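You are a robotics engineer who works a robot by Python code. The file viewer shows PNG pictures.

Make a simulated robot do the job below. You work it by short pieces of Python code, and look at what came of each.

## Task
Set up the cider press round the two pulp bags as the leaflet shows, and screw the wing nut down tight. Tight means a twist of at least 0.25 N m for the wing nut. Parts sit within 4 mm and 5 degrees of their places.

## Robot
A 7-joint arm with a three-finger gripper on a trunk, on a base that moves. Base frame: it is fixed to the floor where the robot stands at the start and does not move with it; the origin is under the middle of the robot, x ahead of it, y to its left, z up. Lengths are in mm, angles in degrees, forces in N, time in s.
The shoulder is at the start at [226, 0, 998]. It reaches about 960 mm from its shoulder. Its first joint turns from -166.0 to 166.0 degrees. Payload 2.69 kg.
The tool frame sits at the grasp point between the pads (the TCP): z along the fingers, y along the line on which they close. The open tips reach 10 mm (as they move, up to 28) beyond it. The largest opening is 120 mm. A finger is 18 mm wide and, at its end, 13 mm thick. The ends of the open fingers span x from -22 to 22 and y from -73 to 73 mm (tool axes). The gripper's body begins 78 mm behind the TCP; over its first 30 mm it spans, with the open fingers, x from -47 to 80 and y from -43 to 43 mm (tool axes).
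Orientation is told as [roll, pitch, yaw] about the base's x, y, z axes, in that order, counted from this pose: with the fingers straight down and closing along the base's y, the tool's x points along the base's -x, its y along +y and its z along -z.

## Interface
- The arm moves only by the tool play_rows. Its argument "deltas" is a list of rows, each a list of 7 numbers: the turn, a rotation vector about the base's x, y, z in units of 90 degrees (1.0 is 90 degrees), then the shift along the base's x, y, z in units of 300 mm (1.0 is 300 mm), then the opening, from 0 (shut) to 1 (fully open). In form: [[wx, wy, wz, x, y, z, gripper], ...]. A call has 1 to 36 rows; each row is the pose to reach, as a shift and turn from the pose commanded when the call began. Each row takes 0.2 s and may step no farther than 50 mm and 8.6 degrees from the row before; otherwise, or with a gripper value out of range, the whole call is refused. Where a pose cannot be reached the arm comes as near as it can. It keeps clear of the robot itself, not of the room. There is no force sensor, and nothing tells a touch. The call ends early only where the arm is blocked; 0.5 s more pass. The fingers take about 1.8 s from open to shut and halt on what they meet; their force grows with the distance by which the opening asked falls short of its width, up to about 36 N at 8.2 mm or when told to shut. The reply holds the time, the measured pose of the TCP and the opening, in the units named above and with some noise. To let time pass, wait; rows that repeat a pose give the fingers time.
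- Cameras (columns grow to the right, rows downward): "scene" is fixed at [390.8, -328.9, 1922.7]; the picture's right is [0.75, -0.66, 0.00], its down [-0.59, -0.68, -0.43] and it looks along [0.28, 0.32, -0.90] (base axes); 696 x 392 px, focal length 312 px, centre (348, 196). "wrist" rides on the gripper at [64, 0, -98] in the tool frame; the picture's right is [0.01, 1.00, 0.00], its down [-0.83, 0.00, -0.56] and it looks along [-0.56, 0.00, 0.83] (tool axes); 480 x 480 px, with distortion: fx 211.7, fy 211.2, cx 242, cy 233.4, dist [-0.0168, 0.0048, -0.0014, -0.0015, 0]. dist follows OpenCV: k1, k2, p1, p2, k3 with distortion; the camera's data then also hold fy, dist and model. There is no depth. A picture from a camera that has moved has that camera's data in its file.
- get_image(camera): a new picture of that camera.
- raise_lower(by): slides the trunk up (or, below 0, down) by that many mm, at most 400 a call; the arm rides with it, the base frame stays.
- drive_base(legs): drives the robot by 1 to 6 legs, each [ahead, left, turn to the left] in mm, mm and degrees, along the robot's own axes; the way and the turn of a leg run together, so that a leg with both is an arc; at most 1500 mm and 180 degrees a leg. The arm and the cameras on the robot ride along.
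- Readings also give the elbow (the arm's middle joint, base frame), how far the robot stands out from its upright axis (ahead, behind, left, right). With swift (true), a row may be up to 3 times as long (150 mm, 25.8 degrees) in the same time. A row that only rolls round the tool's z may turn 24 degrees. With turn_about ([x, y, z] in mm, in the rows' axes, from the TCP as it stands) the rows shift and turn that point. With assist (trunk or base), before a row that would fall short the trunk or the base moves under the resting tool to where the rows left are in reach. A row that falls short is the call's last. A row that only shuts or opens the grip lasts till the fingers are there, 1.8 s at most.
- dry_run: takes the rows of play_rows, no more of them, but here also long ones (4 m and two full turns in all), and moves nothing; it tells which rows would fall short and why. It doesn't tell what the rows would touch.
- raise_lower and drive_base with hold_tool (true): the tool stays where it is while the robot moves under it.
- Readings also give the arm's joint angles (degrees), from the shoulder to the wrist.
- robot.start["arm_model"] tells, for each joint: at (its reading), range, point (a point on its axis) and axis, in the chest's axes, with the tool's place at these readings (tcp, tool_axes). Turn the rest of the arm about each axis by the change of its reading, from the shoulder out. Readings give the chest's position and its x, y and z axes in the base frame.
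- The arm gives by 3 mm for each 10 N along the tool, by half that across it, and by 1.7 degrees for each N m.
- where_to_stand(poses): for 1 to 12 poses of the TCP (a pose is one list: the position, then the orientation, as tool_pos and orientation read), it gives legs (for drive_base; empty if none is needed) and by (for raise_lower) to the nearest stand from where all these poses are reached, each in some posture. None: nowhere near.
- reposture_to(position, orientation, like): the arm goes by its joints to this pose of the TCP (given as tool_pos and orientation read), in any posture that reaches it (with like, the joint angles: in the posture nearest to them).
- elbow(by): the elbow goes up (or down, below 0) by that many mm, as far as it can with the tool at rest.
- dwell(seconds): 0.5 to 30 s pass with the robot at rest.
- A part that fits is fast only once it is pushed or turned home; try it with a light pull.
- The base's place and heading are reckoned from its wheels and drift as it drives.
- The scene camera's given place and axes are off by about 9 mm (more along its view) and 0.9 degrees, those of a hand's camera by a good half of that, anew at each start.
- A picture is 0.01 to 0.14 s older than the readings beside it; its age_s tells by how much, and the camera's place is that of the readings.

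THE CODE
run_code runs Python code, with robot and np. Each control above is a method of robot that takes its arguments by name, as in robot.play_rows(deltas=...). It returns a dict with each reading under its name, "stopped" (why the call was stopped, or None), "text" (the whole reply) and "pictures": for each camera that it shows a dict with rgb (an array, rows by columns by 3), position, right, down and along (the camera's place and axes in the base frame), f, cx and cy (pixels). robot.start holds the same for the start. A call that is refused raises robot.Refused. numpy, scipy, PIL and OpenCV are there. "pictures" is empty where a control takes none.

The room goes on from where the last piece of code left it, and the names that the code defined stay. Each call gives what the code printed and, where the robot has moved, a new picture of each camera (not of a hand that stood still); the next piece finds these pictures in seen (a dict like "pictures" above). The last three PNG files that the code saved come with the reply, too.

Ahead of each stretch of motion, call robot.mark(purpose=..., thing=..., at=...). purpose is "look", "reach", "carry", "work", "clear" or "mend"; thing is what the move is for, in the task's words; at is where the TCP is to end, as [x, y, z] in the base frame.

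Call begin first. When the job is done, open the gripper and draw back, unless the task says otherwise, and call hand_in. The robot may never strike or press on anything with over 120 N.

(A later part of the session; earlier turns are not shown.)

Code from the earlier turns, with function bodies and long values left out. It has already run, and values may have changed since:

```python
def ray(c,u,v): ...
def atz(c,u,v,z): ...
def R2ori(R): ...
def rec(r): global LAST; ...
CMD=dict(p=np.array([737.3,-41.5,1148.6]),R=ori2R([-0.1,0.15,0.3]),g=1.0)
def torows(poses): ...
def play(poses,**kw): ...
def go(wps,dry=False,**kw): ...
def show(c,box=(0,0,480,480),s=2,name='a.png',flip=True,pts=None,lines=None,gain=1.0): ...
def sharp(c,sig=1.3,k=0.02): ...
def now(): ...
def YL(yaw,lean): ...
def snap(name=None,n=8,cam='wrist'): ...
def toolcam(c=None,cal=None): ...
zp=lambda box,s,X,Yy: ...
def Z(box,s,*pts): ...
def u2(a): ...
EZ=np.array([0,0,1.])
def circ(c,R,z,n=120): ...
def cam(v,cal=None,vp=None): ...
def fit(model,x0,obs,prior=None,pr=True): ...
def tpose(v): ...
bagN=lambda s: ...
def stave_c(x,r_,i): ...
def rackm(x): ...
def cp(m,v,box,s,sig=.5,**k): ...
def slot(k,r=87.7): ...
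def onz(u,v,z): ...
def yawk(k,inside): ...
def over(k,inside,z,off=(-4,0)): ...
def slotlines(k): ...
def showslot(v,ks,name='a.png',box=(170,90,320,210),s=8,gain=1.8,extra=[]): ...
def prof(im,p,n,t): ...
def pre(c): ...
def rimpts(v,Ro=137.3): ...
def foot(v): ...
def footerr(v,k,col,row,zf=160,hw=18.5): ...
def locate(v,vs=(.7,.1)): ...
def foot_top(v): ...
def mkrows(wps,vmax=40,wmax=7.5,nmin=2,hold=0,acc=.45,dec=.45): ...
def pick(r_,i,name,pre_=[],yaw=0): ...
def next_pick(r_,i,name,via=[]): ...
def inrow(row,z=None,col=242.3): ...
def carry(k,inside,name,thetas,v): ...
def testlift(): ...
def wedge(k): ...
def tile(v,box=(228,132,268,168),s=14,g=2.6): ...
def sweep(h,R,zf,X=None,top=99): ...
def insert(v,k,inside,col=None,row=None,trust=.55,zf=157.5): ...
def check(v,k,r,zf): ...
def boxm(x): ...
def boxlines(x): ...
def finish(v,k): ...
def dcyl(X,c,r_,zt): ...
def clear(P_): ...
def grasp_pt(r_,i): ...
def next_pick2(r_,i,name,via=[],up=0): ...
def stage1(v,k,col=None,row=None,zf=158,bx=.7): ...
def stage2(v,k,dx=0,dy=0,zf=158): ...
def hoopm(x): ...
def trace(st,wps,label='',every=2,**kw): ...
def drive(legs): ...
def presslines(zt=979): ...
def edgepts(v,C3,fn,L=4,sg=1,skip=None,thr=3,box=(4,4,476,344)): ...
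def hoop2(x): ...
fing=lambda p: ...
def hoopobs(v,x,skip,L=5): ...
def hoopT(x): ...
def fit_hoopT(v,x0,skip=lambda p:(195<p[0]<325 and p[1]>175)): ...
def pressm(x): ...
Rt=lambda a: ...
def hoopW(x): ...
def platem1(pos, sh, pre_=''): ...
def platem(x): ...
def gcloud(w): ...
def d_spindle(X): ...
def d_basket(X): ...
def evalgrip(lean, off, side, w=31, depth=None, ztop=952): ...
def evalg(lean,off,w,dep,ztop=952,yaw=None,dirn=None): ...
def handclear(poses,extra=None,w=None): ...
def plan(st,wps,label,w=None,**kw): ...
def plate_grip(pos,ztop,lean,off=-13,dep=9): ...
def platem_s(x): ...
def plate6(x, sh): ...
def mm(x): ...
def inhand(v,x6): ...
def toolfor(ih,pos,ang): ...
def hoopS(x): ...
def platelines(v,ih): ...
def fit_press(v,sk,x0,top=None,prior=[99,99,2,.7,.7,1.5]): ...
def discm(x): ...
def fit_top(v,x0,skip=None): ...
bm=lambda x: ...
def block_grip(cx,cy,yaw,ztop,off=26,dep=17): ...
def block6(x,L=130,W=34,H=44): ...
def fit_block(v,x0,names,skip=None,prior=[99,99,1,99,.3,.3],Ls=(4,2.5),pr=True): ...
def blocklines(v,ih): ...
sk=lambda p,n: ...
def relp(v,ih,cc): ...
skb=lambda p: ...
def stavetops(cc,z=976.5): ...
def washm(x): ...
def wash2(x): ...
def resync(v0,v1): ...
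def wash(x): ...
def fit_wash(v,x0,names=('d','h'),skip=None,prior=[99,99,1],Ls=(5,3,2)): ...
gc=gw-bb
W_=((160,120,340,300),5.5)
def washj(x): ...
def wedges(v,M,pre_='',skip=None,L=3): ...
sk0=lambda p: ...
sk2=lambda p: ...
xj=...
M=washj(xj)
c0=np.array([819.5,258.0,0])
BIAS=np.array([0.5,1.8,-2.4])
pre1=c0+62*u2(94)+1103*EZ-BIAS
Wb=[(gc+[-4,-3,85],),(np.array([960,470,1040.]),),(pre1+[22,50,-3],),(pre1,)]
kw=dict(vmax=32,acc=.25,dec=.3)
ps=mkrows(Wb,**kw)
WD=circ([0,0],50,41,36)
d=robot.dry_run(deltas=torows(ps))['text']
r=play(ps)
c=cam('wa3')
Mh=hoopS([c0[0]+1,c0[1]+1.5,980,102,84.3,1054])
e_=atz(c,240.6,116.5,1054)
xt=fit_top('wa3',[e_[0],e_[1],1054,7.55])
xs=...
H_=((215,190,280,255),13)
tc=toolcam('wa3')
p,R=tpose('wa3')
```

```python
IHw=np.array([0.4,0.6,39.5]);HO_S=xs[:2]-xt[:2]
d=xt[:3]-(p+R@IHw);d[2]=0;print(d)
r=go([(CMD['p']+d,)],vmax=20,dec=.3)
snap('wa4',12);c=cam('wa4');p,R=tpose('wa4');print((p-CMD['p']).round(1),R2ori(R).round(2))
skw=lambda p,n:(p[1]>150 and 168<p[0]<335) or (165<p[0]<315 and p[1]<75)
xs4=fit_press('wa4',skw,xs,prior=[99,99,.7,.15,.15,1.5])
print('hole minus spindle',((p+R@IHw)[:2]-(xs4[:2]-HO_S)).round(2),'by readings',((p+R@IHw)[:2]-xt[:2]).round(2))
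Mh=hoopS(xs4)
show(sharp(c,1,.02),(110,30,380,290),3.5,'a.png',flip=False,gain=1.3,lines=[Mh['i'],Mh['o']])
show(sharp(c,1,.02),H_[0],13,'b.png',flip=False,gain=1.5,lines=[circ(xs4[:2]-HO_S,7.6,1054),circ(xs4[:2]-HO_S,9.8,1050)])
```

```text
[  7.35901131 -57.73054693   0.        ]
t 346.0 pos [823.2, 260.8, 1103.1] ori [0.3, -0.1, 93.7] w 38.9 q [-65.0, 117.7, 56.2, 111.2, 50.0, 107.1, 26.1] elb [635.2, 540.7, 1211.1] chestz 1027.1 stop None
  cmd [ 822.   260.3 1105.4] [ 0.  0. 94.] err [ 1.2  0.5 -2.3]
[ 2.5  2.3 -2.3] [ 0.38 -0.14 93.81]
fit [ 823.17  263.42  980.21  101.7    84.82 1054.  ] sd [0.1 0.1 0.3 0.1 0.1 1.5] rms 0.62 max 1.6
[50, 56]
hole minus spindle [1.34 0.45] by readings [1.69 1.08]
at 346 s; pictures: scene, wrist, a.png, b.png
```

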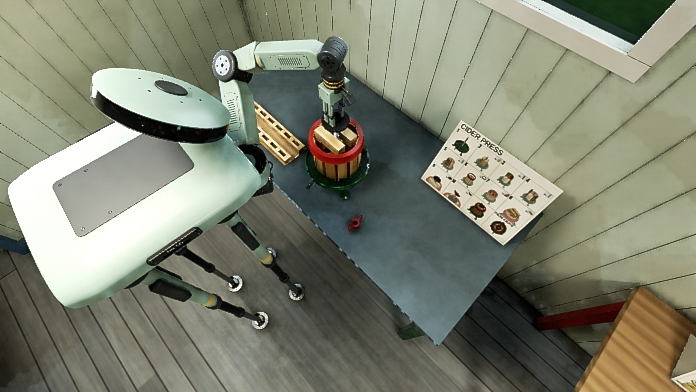

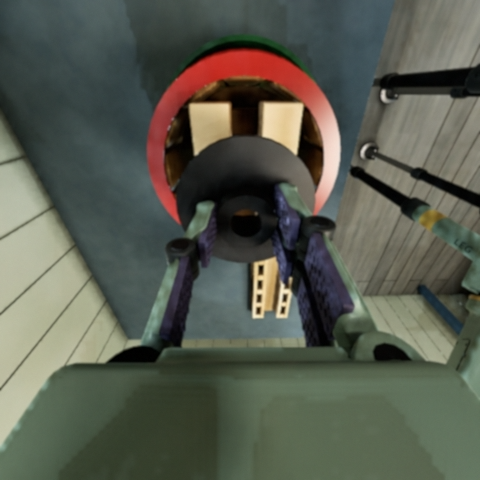

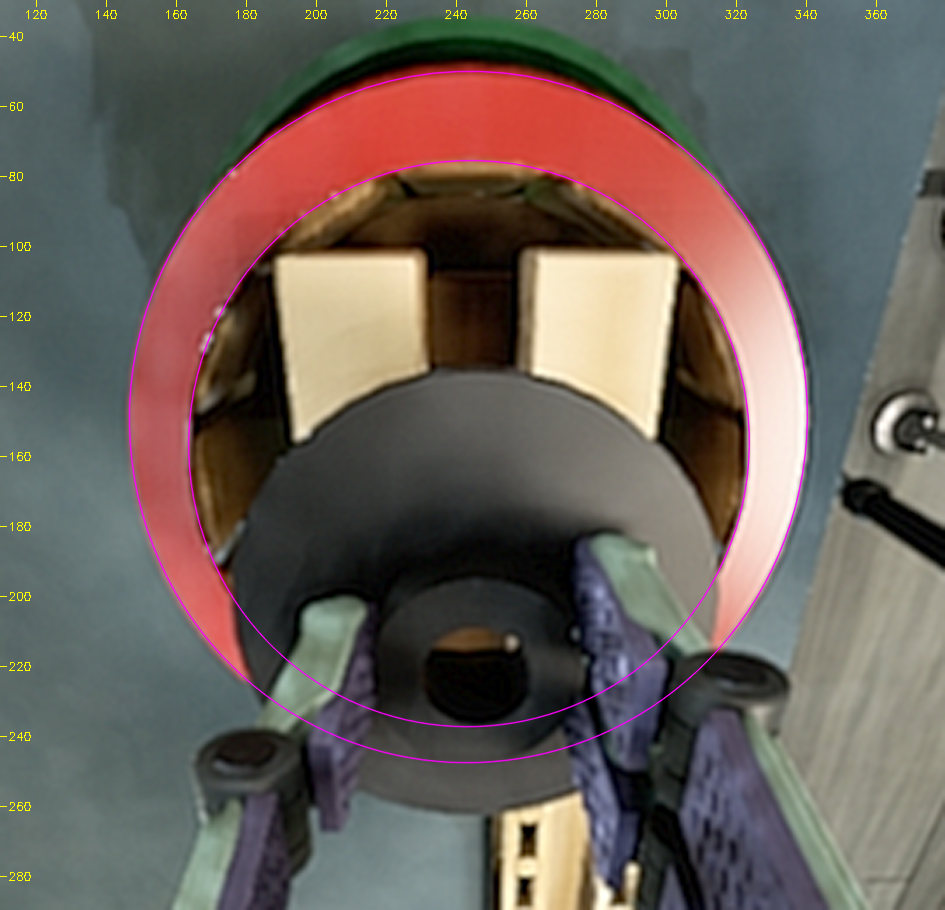

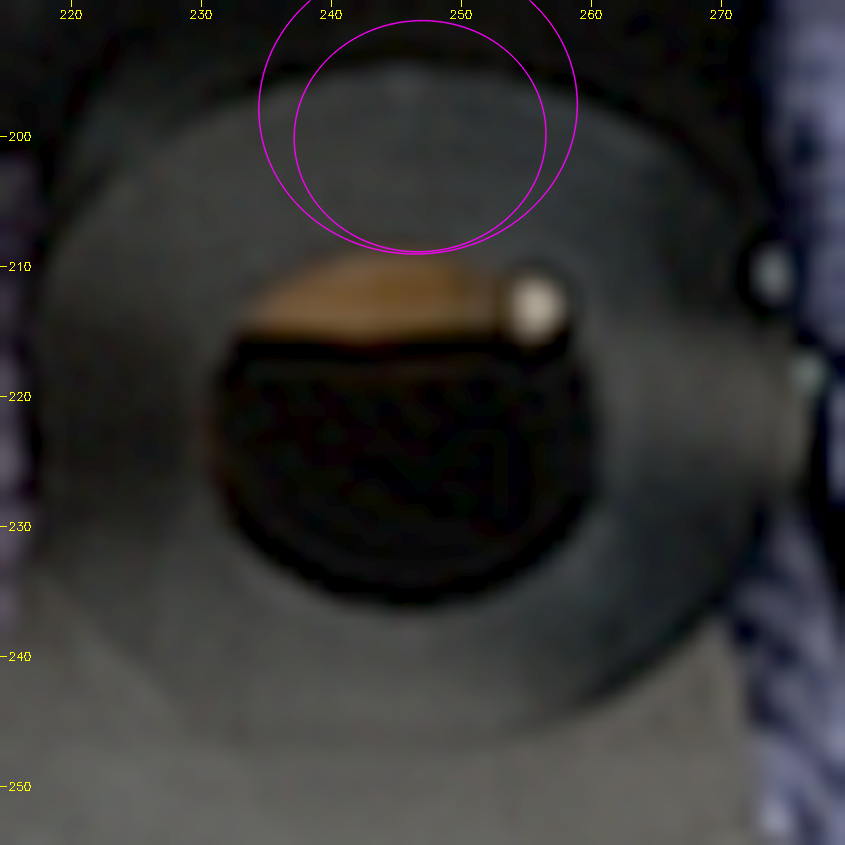

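```python
h=CMD['p']+[-1.4,-.6,0]
r=go([(h+[0,0,-5],),(h+[0,0,-18],)],vmax=5)
snap('wa5',12);c=cam('wa5');p,R=tpose('wa5');print((p-CMD['p']).round(1),R2ori(R).round(2))
xs5=fit_press('wa5',skw,xs4,prior=[99,99,.7,.15,.15,1.5])
print('hole minus spindle',((p+R@IHw)[:2]-(xs5[:2]-HO_S)).round(2),'by readings',((p+R@IHw)[:2]-xt[:2]).round(2))
show(sharp(c,1,.02),(165,125,325,275),6,'b.png',flip=False,gain=1.5,lines=[circ(xs5[:2]-HO_S,7.6,1054),p+circ([0.03,.6],50.1,34.3)@R.T])
```

```text
t 347.6 pos [822.4, 260.5, 1084.2] ori [0.3, -0.2, 93.8] w 38.9 q [-65.4, 116.5, 57.3, 113.9, 51.1, 105.5, 25.3] elb [631.4, 547.5, 1204.2] chestz 1027.1 stop None
  cmd [ 820.6  259.7 1087.4] [ 0.  0. 94.] err [ 1.8  0.8 -3.2]
[ 1.2  0.6 -2.2] [ 0.34 -0.09 93.9 ]
fit [ 822.31  261.8   980.13  101.69   84.82 1054.  ] sd [0.1 0.1 0.3 0.1 0.1 1.5] rms 0.62 max 2.1
[54, 58]
hole minus spindle [-0.48 -0.24] by readings [-0.99 -1.24]
at 348 s; pictures: scene, wrist, b.png
```

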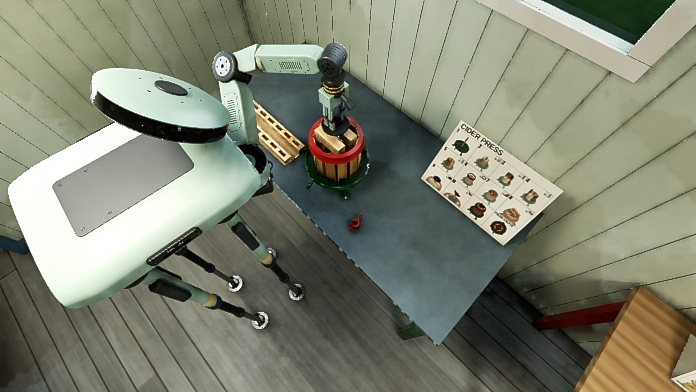

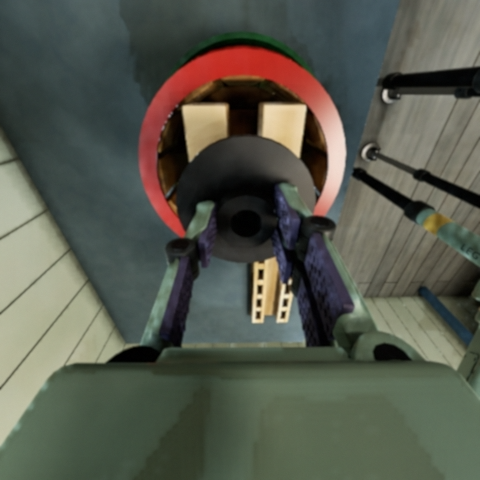

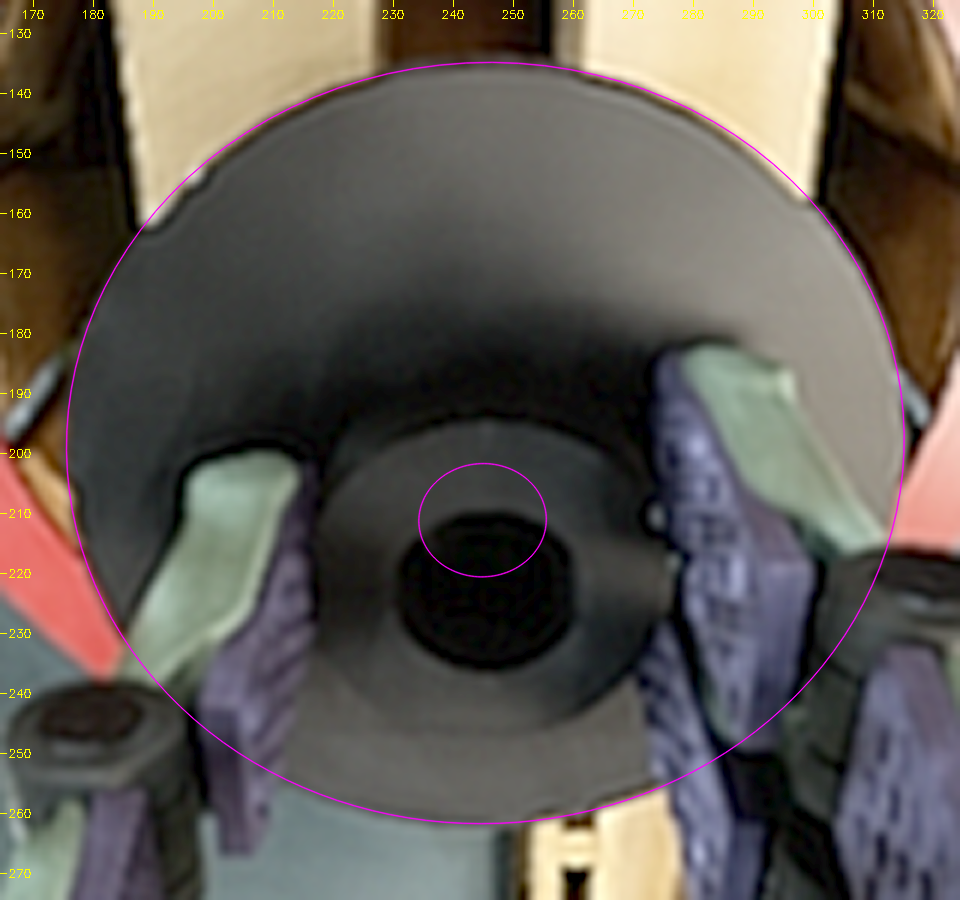

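```python
h=CMD['p']+[.3,.2,0]
r=go([(h+[0,0,-36],),(h+[0,0,-46.5],)],vmax=11,dec=.3)
snap('wa6',12);c=cam('wa6');p,R=tpose('wa6');print((p-CMD['p']).round(1),R2ori(R).round(2))
show(sharp(c,1,.02),(130,60,360,290),4,'b.png',flip=False,gain=1.5,lines=[circ(xs5[:2]-HO_S,7.6,1054),p+circ([0.03,.6],50.1,34.3)@R.T])
```

```text
t 349.2 pos [822.3, 261.2, 1041.6] ori [0.1, -0.2, 93.8] w 38.9 q [-66.0, 113.3, 60.9, 119.3, 54.8, 101.5, 23.9] elb [633.7, 554.1, 1184.1] chestz 1027.4 stop None
  cmd [ 820.9  259.9 1040.9] [ 0.  0. 94.] err [1.4 1.3 0.7]
[2.  1.9 0.2] [ 0.21 -0.23 93.83]
at 349 s; pictures: scene, wrist, b.png
```

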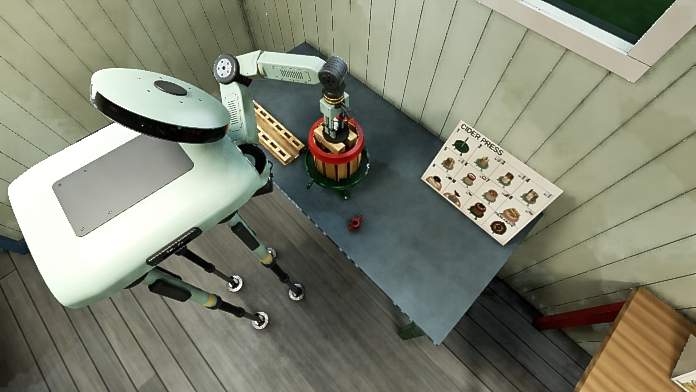

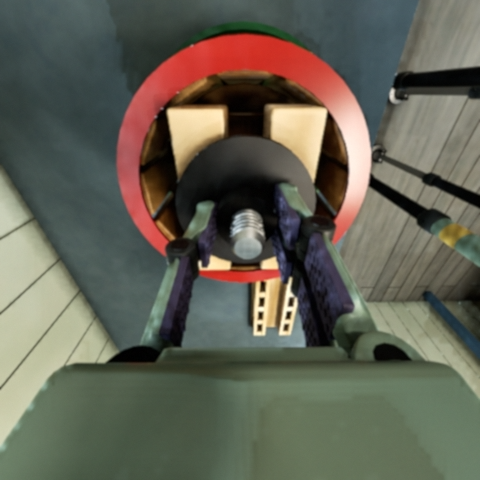

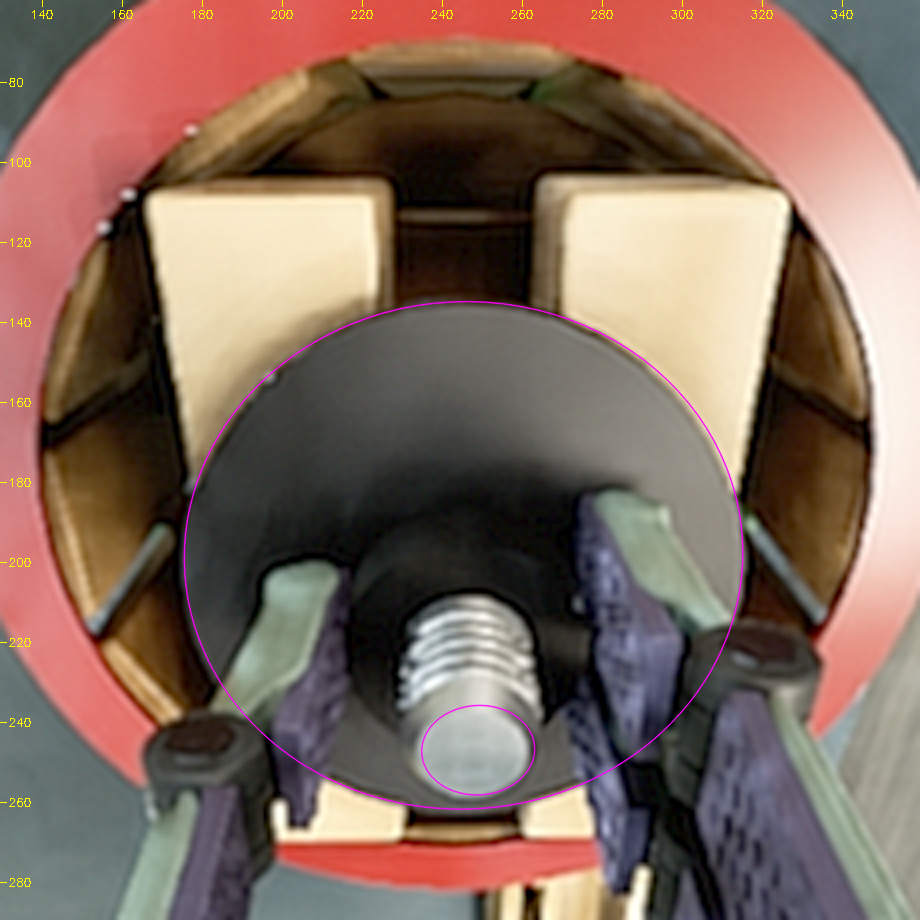

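```python
show(sharp(cam('e0'),1,.02),(290,120,400,185),10,'a.png',flip=False,gain=1.3)
show(sharp(cam('hp2'),1,.02),(60,295,135,365),12,'b.png',flip=False,gain=1.8)
show(sharp(cam('k7bd'),1,.02),(335,0,425,60),12,'c.png',flip=False,gain=1.5)
```

```text
at 349 s; pictures: a.png, b.png, c.png
```

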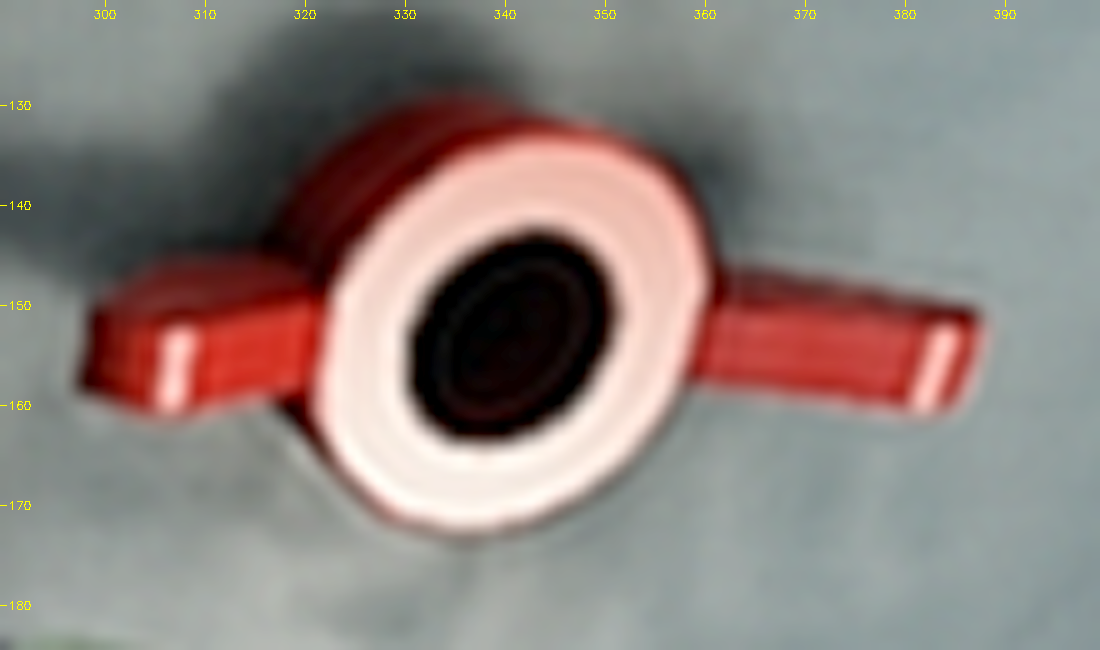

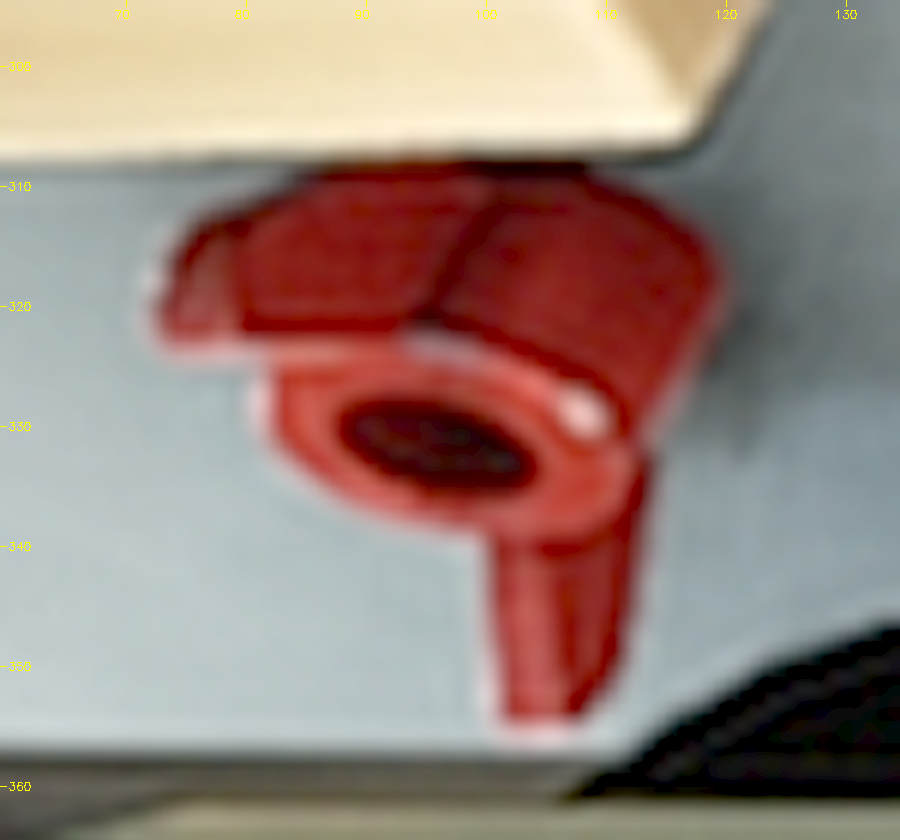

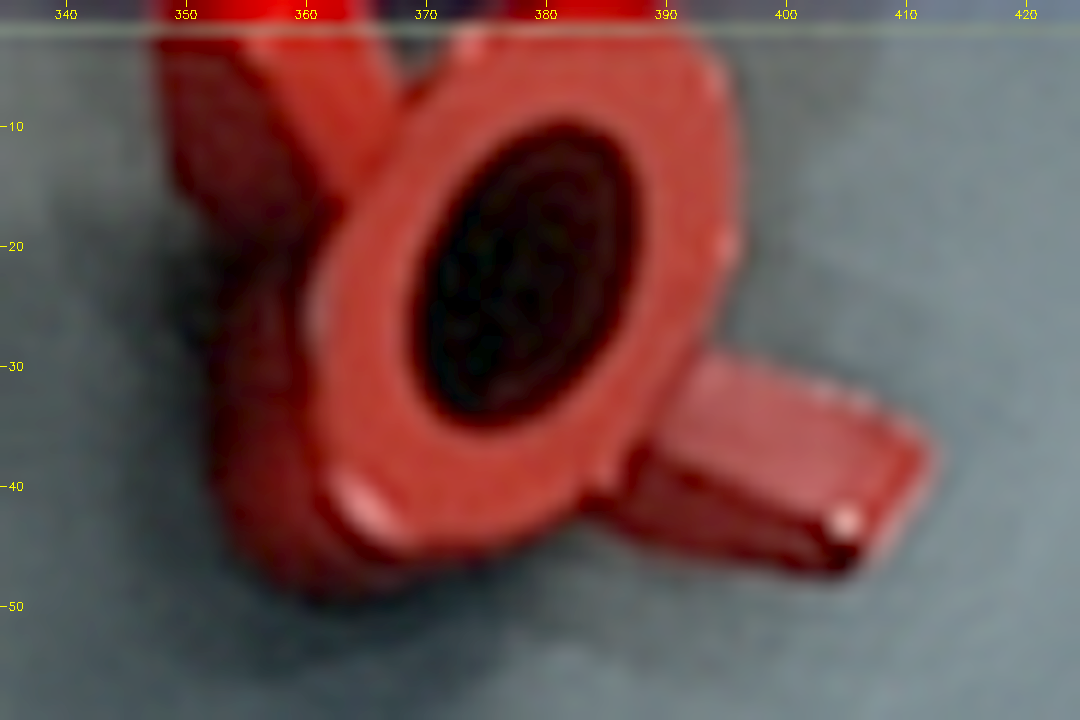

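```python
A_=((290,120,400,185),10);B_=((60,295,135,365),12);C_=((310,130,470,220),7)
def nutm(x):
    cx,cy,z0,H,Rb,Rh,a,Lw,zw,tw=x;c=np.array([cx,cy,0]);u=u2(a);n=u2(a+90)
    M=dict(t=circ(c,Rb,z0+H),b=circ(c,Rb,z0),h=circ(c,Rh,z0+H))
    for k,s in(('+',1),('-',-1)):
        M['w'+k]=c+s*Lw*u+(z0+zw)*EZ
        for j,t_ in(('l',1),('r',-1)): M['e'+k+j]=np.linspace(c+s*Rb*u+t_*tw/2*n+(z0+H-1)*EZ,c+s*Lw*u+t_*tw/2*n+(z0+zw)*EZ,5)
    return M
NO=[('e0','h',Z(*A_,(408,360),(440,280),(535,228),(595,255),(617,320),(575,405),(490,443),(430,420))),('e0','t',Z(*A_,(312,400),(345,255),(430,160),(545,122),(660,160),(716,270),(680,400),(590,500),(470,541),(360,505))),('e0','b',Z(*A_,(285,205),(360,125),(450,92))),('e0','w+',zp(*A_,175,370)),('e0','w-',zp(*A_,935,368)),
('e1','h',Z(*C_,(420,370),(465,285),(570,235),(625,255),(645,305),(590,395),(490,441),(440,422))),('e1','t',Z(*C_,(333,410),(375,270),(470,180),(600,136),(700,175),(732,260),(690,370),(600,465),(470,516),(370,490))),('e1','b',Z(*C_,(270,210),(350,125),(460,88))),('e1','w+',zp(*C_,210,380)),('e1','w-',zp(*C_,973,382)),
('hp2','h',Z(*B_,(335,420),(400,397),(500,425),(540,470),(480,494),(380,470))),('hp2','w-',zp(*B_,525,735)),('hp2','w+',zp(*B_,200,352)),('hp2','b',Z(*B_,(600,175),(690,225)))]
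xn=fit(nutm,[706,12,738,22,19,10,8,38,32,8],NO,prior=[99,99,1.5,99,99,99,99,99,99,.3])
M=nutm(xn)
show(sharp(cam('e1'),1,.02),C_[0],7,'a.png',flip=False,gain=1.3,lines=[v for v in M.values() if v.ndim==2])
show(sharp(cam('hp2'),1,.02),B_[0],12,'b.png',flip=False,gain=1.8,lines=[v for v in M.values() if v.ndim==2])
def onplane(v,uv,p0_,n_):
    o,d=ray(cam(v),*uv);return o+d*((p0_-o)@n_)/(d@n_)
cn=np.r_[xn[:2],xn[2]];un=u2(xn[6]);nn=u2(xn[6]+90)
for v,bx,pts,sd in(('hp2',B_,[(600,690),(625,640),(650,470),(575,725),(240,330),(235,235),(310,175),(420,325),(490,190)],-4),('e1',C_,[(112,330),(165,255),(260,243),(190,335),(355,290),(1025,335),(735,255),(735,308)],-4)):
    print(v,[np.array([(q-cn)@un,q[2]-cn[2]]).round(0).tolist() for q in [onplane(v,zp(*bx,*p_),cn+sd*nn,nn) for p_ in pts]])
print('wing thickness',np.linalg.norm(atz(cam('e1'),*zp(*C_,850,315),xn[2]+27)-atz(cam('e1'),*zp(*C_,812,397),xn[2]+27)),[(atz(cam('e1'),*zp(*C_,*p_),xn[2]+27)-cn)@nn for p_ in((850,318),(830,400))])
```

```text
fit [708.36   9.59 740.04  21.78  17.91   9.61   8.36  33.68  32.21   8.  ] sd [0.3 0.1 0.5 0.4 0.1 0.1 0.3 0.2 0.5 0.3] rms 0.54 max 1.6
hp2 [[-38.0, 27.0], [-38.0, 22.0], [-28.0, 8.0], [-37.0, 32.0], [34.0, 32.0], [41.0, 27.0], [38.0, 18.0], [15.0, 18.0], [17.0, 4.0]]
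e1 [[43.0, 31.0], [30.0, 9.0], [19.0, 5.0], [37.0, 33.0], [17.0, 20.0], [-36.0, 32.0], [-27.0, 8.0], [-15.0, 25.0]]
wing thickness 7.581493347193349 [np.float64(-3.8082209189334573), np.float64(3.7834626462111025)]
at 349 s; pictures: a.png, b.png
```

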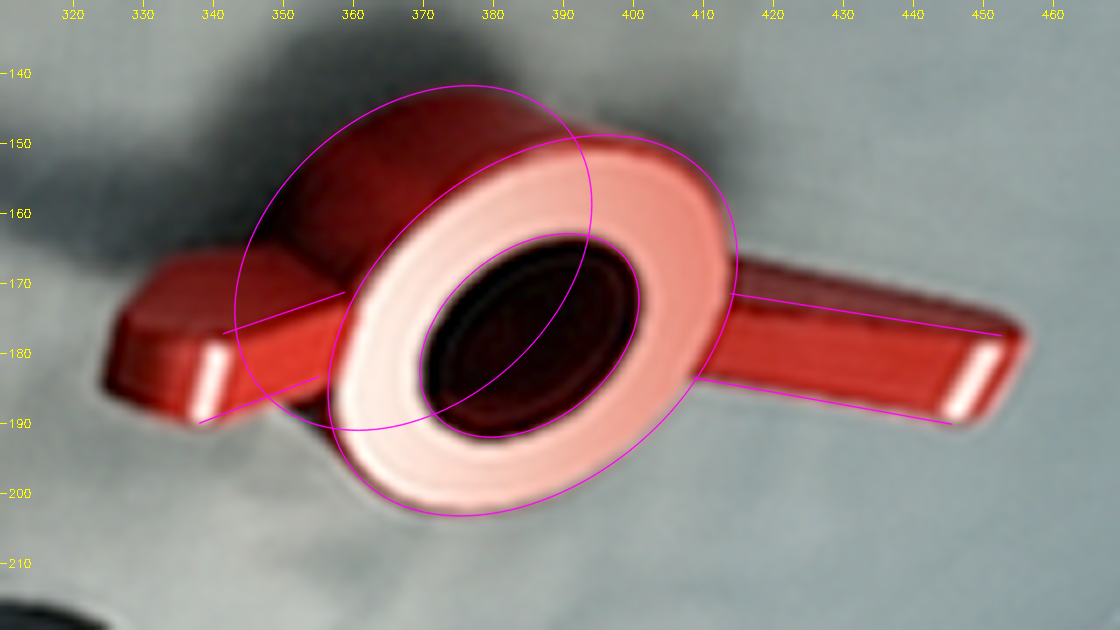

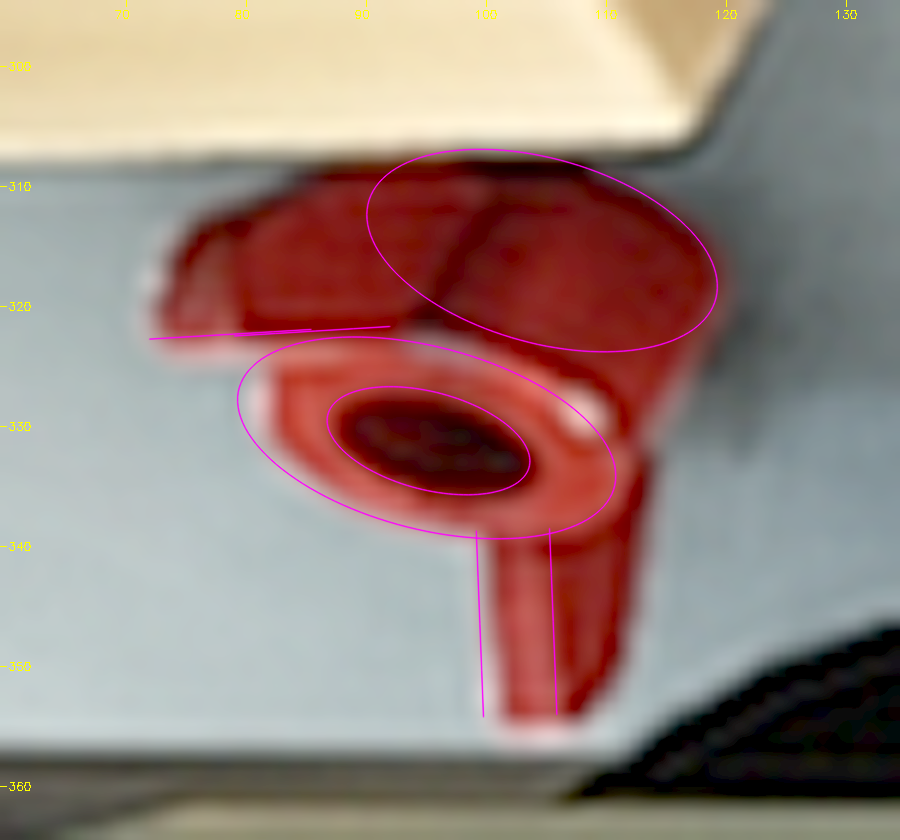

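```python
p0=CMD['p'].copy();Rc=CMD['R']
robot.mark(purpose='clear',thing='pressure plate',at=(p0+[0,0,55]).round().tolist())
play([(p0+[0,0,2],Rc,.40)])
r=go([(p0+[0,0,56],Rc,.46)],vmax=26)
snap('wa7',12)
c=cam('wa7');e_=atz(c,245,205,1054)
xt7=fit_top('wa7',[xt[0],xt[1],1054,7.55])
xs7=fit_press('wa7',lambda p,n:(p[1]>178 and 150<p[0]<350),xs5,prior=[99,99,.7,.15,.15,1.5])
def discW(x): return dict(d=circ(x[:2],x[3],x[2],90))
def fit_disc(v,x0,skip,prior=[99,99,1,.2]):
    x=np.array(x0,float)
    for L in(5,3,2):
        E=edgepts(v,discW(x)['d'],lambda V:V[:,0],L,0,skip,8);x=fit(discW,x,[(v,'d',E)],prior=prior,pr=L==2)
    return x,E
xd7,E=fit_disc('wa7',[xt7[0],xt7[1],1007,50.1],lambda p:(p[1]>180 and p[0]>278) or (p[1]>198 and p[0]<212))
show(sharp(c,1,.02),(130,40,360,270),4,'b.png',flip=False,gain=1.5,lines=[discm(xt7)['d'],discW(xd7)['d'],hoopS(xs7)['i']])
robot.mark(purpose='reach',thing='wing nut',at=[708,10,772])
r=drive([[-103,-190,0]])
snap('dv3',10);resync('wa7','dv3')
```

```text
t 349.8 pos [822.6, 261.1, 1040.9] ori [0.1, -0.2, 93.8] w 47.4 q [-66.0, 113.3, 60.9, 119.3, 54.9, 101.4, 23.9] elb [632.2, 557.6, 1185.5] chestz 1027.2 stop None
  cmd [ 820.9  259.9 1042.9] [ 0.  0. 94.] err [ 1.7  1.2 -2. ]
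t 351.5 pos [822.5, 258.8, 1095.4] ori [0.4, -0.4, 93.7] w 54.7 q [-64.7, 117.0, 56.8, 112.3, 50.7, 106.8, 25.4] elb [635.4, 542.7, 1206.6] chestz 1027.2 stop None
  cmd [ 820.9  259.9 1096.9] [ 0.  0. 94.] err [ 1.6 -1.1 -1.5]
fit [ 821.1   260.94 1054.07    7.68] sd [0.1 0.5 1.  0.1] rms 0.12 max 0.3
fit [ 821.67  262.2   979.78  101.87   84.5  1054.  ] sd [0.1 0.1 0.3 0.1 0.1 1.5] rms 0.62 max 1.8
[64, 60]
fit [ 821.42  261.7  1007.72   50.19] sd [0.1 0.3 0.6 0.2] rms 0.47 max 1.1
t 353.9 pos [719.1, 64.3, 1094.5] ori [0.4, -0.4, 93.8] w 54.7 q [-64.7, 117.0, 56.8, 112.3, 50.7, 106.8, 25.4] elb [531.7, 346.3, 1207.4] chestz 1027.2 stop None
[252.3 267.3   0.8] [151.1  70.6   1. ] cmd [ 719.8   65.2 1096.9] err [-0.7 -0.9 -2.4] [273.7, 71.3, 1027.2]
resync [ 717.9   65.3 1096.9] [ 0.    0.   94.25] 0.25
at 354 s; pictures: scene, wrist, b.png
```

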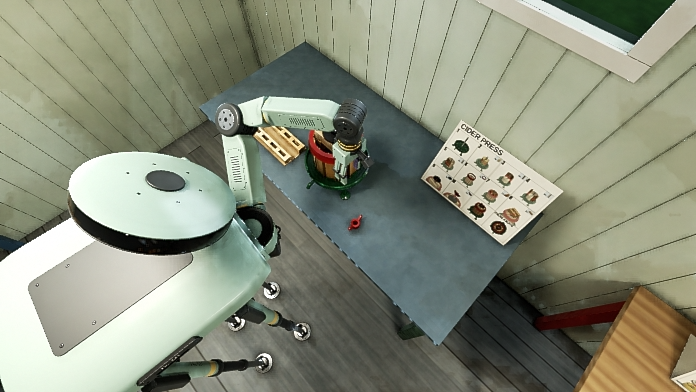

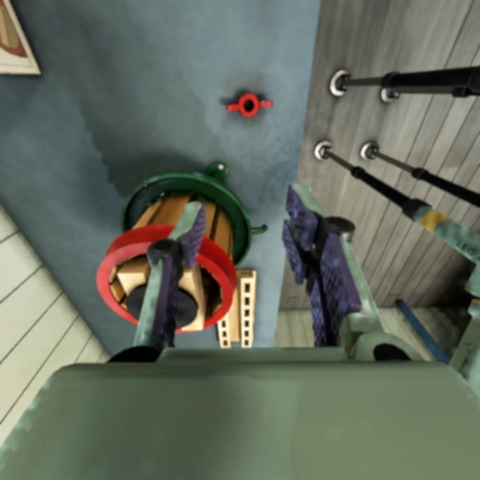

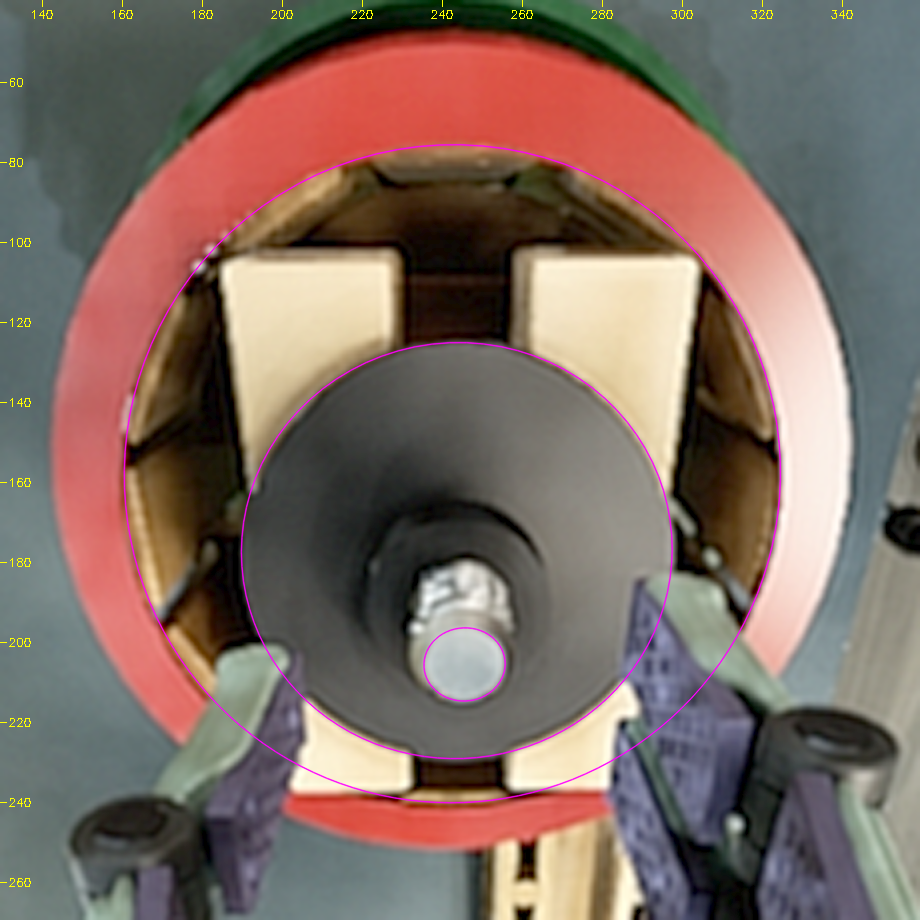

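```python
c=cam('dv3');NS=xn.copy()
def nut(x): return nutm([x[0],x[1],x[2],22,18,9.7,x[3],33.7,32.2,8])
print(atz(c,249,104.5,761),[atz(c,*q,771) for q in((229,107.5),(269,104))])
e_=atz(c,249,104.5,761)
xs=fit_press('dv3',lambda p,n:(135<p[0]<212 and p[1]<345) or p[1]<262 ,[c0[0]+1,c0[1]-1,980,102,84.4,1054],prior=[99,99,.7,.15,.15,1.5])
show(sharp(c,1,.02),(85,80,290,345),4,'a.png',flip=False,gain=1.3,lines=[hoopS(xs)['o'],hoopS(xs)['i']]+[v for v in nut([e_[0],e_[1],739,8.6]).values() if v.ndim==2])
Rn=YL(208.6,0);gn=np.r_[e_[:2],739+5+27.5]
Wn=[(np.array([712,30,950.]),YL(165,0),.48),(gn-BIAS+[0,0,62],Rn,.50)]
st=plan(now(),Wn,'to nut');st=plan(st,[(gn-BIAS,)],'down')
cs=np.r_[xs[:2]-HO_S,0]
st=trace(st,[(gn+[0,0,80],),(np.array([735,90,1030.]),YL(255,0)),(cs+[-25,-55,1098],YL(310,0)),(cs+[0,0,1096],YL(326,0)),(cs+[0,0,1082],YL(326,0))],'carry',every=4)
st=trace(st,[(cs+[0,0,1082-i],YL(326-82*i,0)) for i in(1,2,3,4)],'turn',every=3,wmax=22)
```

```text
[708.85966383  11.8880155  761.        ] [array([743.62920638,  18.51425162, 771.        ]), array([674.80009322,   8.18991566, 771.        ])]
fit [ 822.29  262.74  979.33  101.62   84.75 1054.  ] sd [0.2 0.4 0.3 0.1 0.1 1.5] rms 0.63 max 1.7
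[60, 55]
to nut 17 rows q [ -58.  114.   92.  135.   74.   72. -102.] elb [ 578.  332. 1173.] minclear 115 minelbz 1173 short 0.0 margin [98.  8. 55. 12. 90.  8. 70.]
    hand: spindle, basket, lowest z [170.8  73.6 806. ]
down 4 rows q [ -54.  110.  102.  135.   84.   67. -106.] elb [ 600.  328. 1144.] minclear 82 minelbz 1144 short 0.0 margin [107.  10.  45.  12.  80.  44.  66.]
    hand: spindle, basket, lowest z [170.9  73.7 744. ]
carry 20 rows
  [708.  10. 788.] [   0.    0. -151.] [ -55.  111.  100.  135.   81.   68. -105.] elb [ 595.  329. 1151.] clr 91 short 0.0
  [714.  28. 926.] [   0.    0. -135.] [ -64.  116.   77.  130.   62.   83. -111.] elb [ 543.  346. 1192.] clr 130 short 0.0
  [ 734.   88. 1028.] [   0.    0. -106.] [ -71.  116.   65.  118.   55.   97. -129.] elb [ 506.  361. 1198.] clr 171 short 0.0
  [ 763.  144. 1079.] [  0.   0. -76.] [ -73.  116.   63.  106.   56.  105. -148.] elb [ 499.  364. 1200.] clr 169 short 0.0
  [ 802.  217. 1098.] [  0.   0. -47.] [ -73.  118.   68.   93.   60.  108. -163.] elb [ 495.  361. 1206.] clr 158 short 0.0
  [ 821.  261. 1082.] [  0.   0. -34.] [ -74.  118.   73.   88.   62.  106. -168.] elb [ 493.  363. 1204.] clr 139 short 0.0
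turn 17 rows
  [ 821.  261. 1082.] [  0.   0. -42.] [ -73.  116.   72.   88.   63.  107. -162.] elb [ 497.  366. 1197.] clr 139 short 0.0
  [ 821.  261. 1081.] [   0.    0. -102.] [ -73.  114.   70.   88.   65.  109. -103.] elb [ 502.  370. 1186.] clr 139 short 0.0
  [ 821.  261. 1080.] [   0.    0. -166.] [-72. 114.  70.  88.  65. 109. -39.] elb [ 503.  371. 1184.] clr 138 short 0.0
  [ 821.  261. 1080.] [  0.   0. 130.] [-72. 114.  70.  88.  65. 109.  26.] elb [ 503.  371. 1183.] clr 137 short 0.0
  [ 821.  261. 1079.] [ 0.  0. 66.] [-72. 114.  70.  89.  66. 109.  90.] elb [ 503.  371. 1182.] clr 136 short 0.0
  [ 821.  261. 1078.] [0. 0. 6.] [-73. 114.  70.  89.  65. 109. 150.] elb [ 503.  371. 1183.] clr 135 short 0.0
  [ 821.  261. 1078.] [ 0.  0. -2.] [-73. 115.  71.  89.  65. 108. 158.] elb [ 500.  370. 1187.] clr 135 short 0.0
at 354 s; pictures: a.png
```

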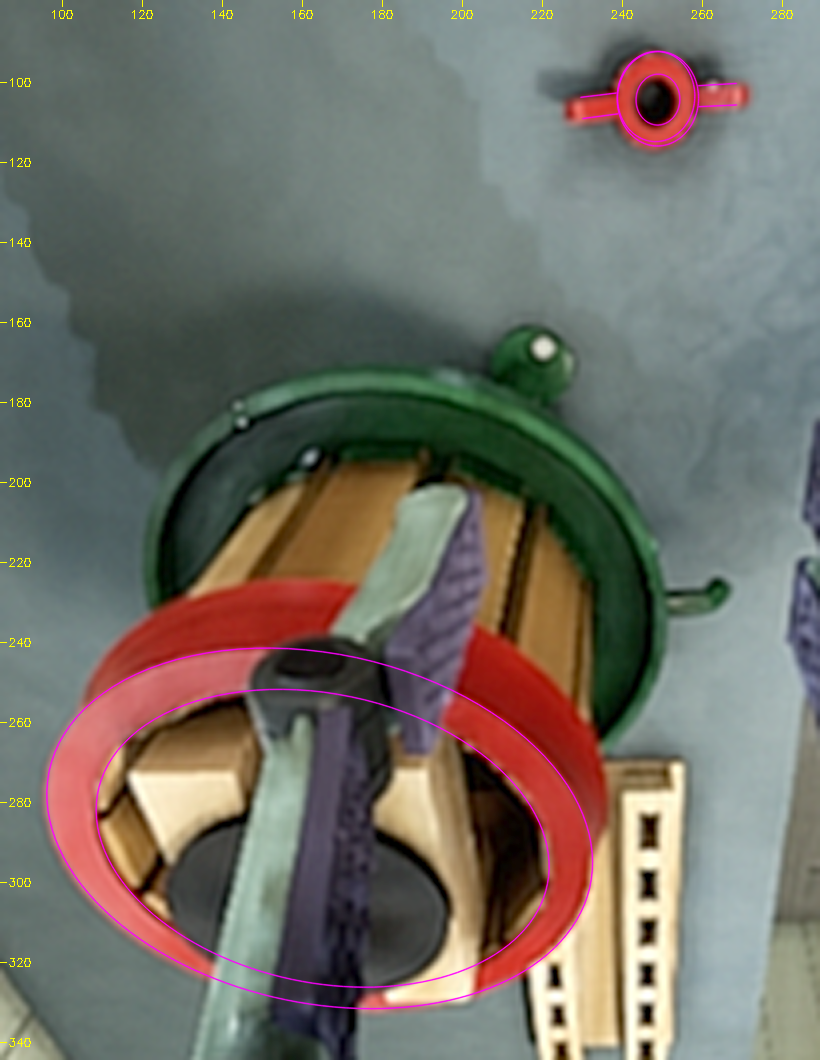

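```python
import inspect
c=snap('n0');s=snap('n0s',cam='scene')
xn=[708.9,11.9,739.5,8.6]
M=nut(xn)
show(cam('n0'),(0,0,480,480),2,'a.png',flip=False,lines=[M['t'],M['h'],M['e+l'],M['e+r'],M['e-l'],M['e-r']])
show(cam('n0s'),(200,60,560,330),3,'b.png',flip=False)
Rn=YL(208.6,0);gn=np.array([708.9,11.9,771.5])
Wn=[([712,30,950],YL(165,0),.48),(gn-BIAS+[0,0,62],Rn,.50)]
st=trace(now(),Wn,'to nut')
go(Wn,dry=True)
print(LAST.keys())
```

```text
to nut 17 rows
  [ 718.   64. 1092.] [ 0.  0. 97.] [-66. 116.  56. 113.  51. 107.  22.] elb [ 529.  346. 1204.] clr 192 short 0.0
  [ 717.   57. 1067.] [  0.   0. 110.] [-66. 116.  59. 116.  52. 103.   8.] elb [ 530.  349. 1199.] clr 192 short 0.0
  [ 715.   49. 1038.] [  0.   0. 125.] [-66. 115.  62. 120.  54.  99.  -8.] elb [ 530.  350. 1196.] clr 192 short 0.0
  [ 714.   42. 1006.] [  0.   0. 140.] [-66. 115.  66. 123.  56.  94. -24.] elb [ 532.  351. 1193.] clr 177 short 0.0
  [713.  35. 973.] [  0.   0. 155.] [-66. 115.  70. 127.  58.  90. -41.] elb [ 536.  350. 1190.] clr 156 short 0.0
  [712.  28. 938.] [  0.   0. 170.] [-64. 115.  75. 130.  61.  85. -57.] elb [ 544.  348. 1187.] clr 138 short 0.0
  [710.  21. 900.] [   0.    0. -175.] [-63. 115.  81. 132.  66.  80. -74.] elb [ 554.  344. 1183.] clr 124 short 0.0
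  [709.  14. 860.] [   0.    0. -160.] [-60. 114.  88. 134.  70.  75. -92.] elb [ 568.  337. 1177.] clr 116 short 0.0
  [708.  10. 836.] [   0.    0. -151.] [ -58.  114.   92.  135.   74.   72. -102.] elb [ 578.  332. 1173.] clr 115 short 0.0
17 rows
every row is in reach
dict_keys(['stopped', 'text', 'clock', 'tool_pos', 'orientation', 'width', 'joint angles', 'elbow', 'trunk travel left (down, up)', 'robot x, y, heading', 'stands out', 'chest position', 'chest axes', 'pictures'])
at 354 s; pictures: scene, wrist, a.png, b.png
```

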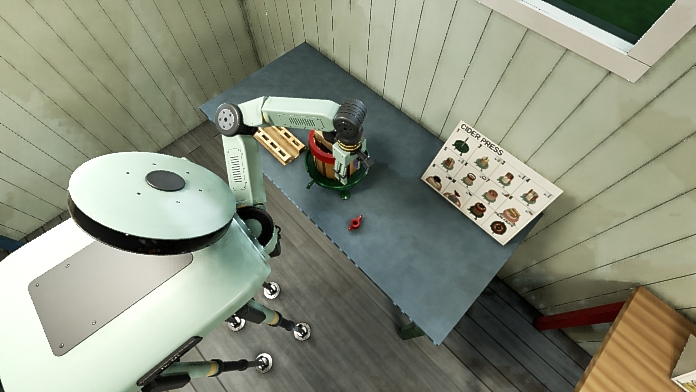

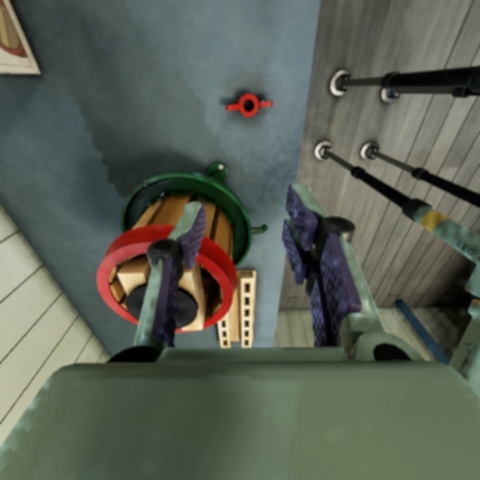

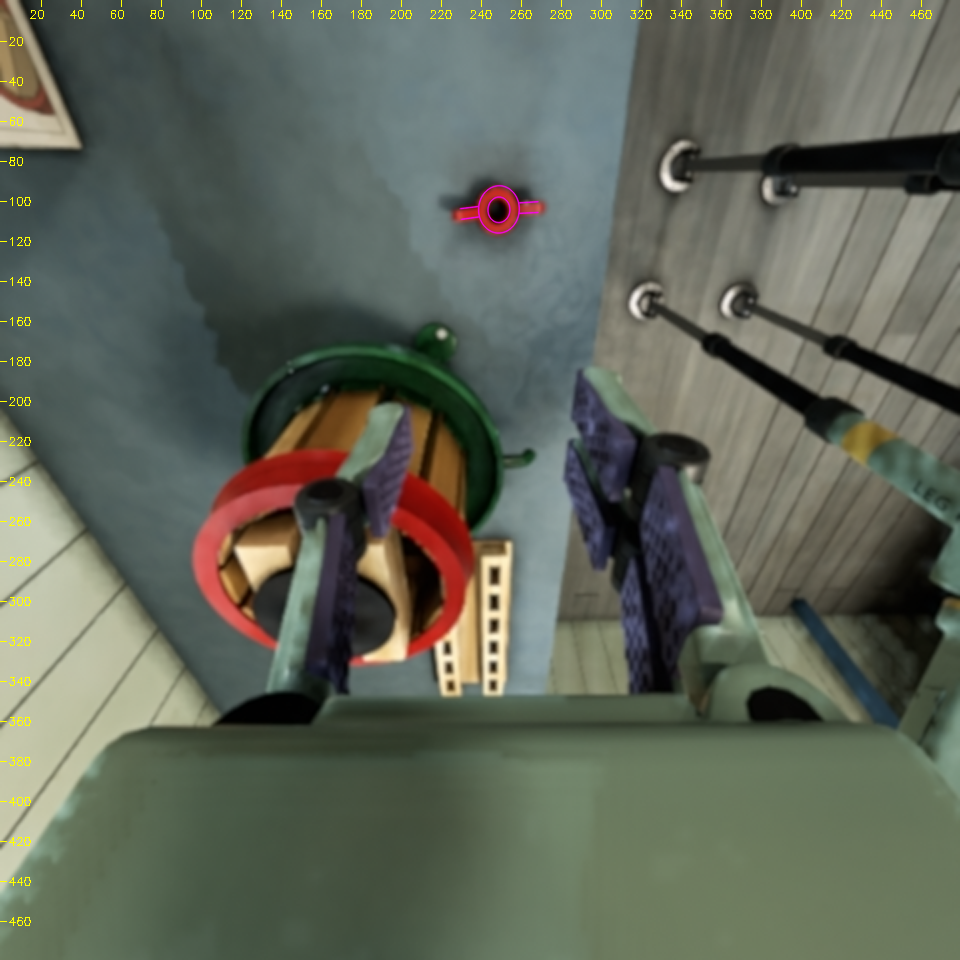

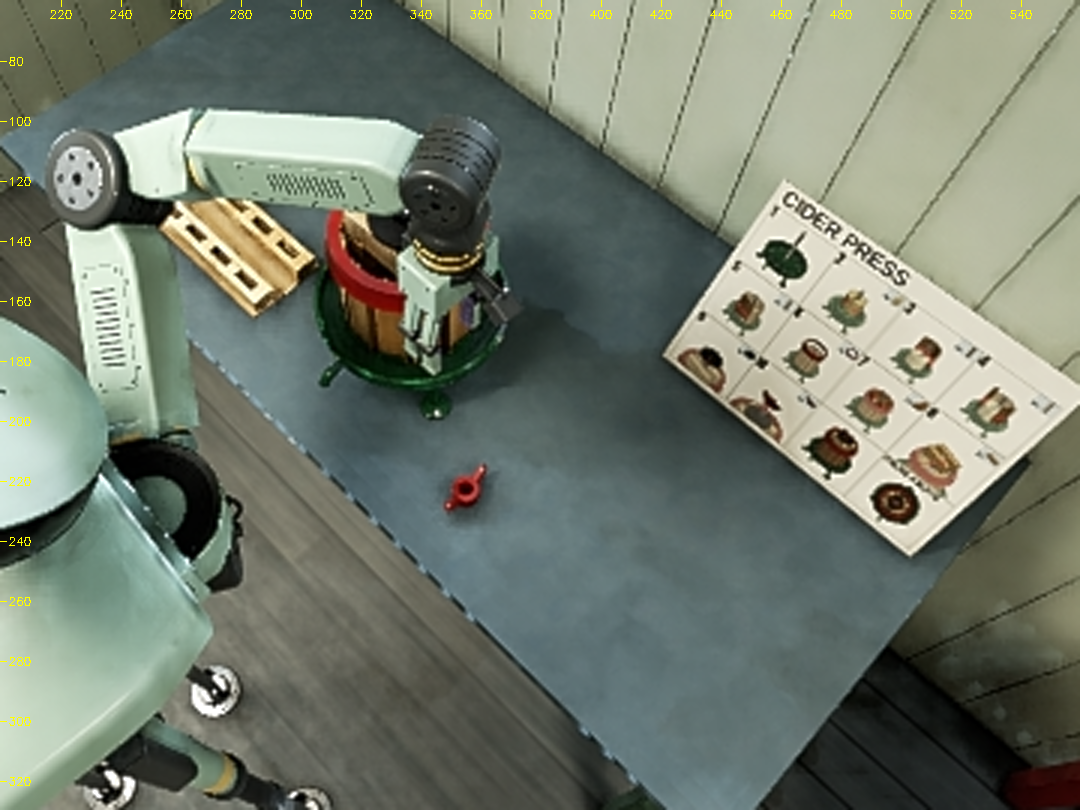

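```python
robot.mark(purpose='reach',thing='wing nut',at=[709,12,772])
go(Wn)
c=snap('n1')
M=nut(xn)
show(cam('n1'),(150,60,350,260),5,'a.png',flip=False,lines=[M['t'],M['h'],M['e+l'],M['e+r'],M['e-l'],M['e-r']])
show(cam('n1'),(150,60,350,260),5,'b.png',flip=False)
print(tpose('n1')[0]-CMD['p'])
```

```text
t 358.4 pos [711.4, 10.1, 832.8] ori [0.2, -0.3, -151.9] w 59.2 q [-56.8, 107.8, 90.1, 134.2, 76.8, 77.4, -103.1] elb [588.4, 344.3, 1136.0] chestz 1028.6 stop None
  cmd [708.4  10.1 835.9] [   0.     0.  -151.4] err [ 3.   0.  -3.1]
[ 1.62660477  2.22128513 -3.06917077]
at 358 s; pictures: scene, wrist, a.png, b.png
```

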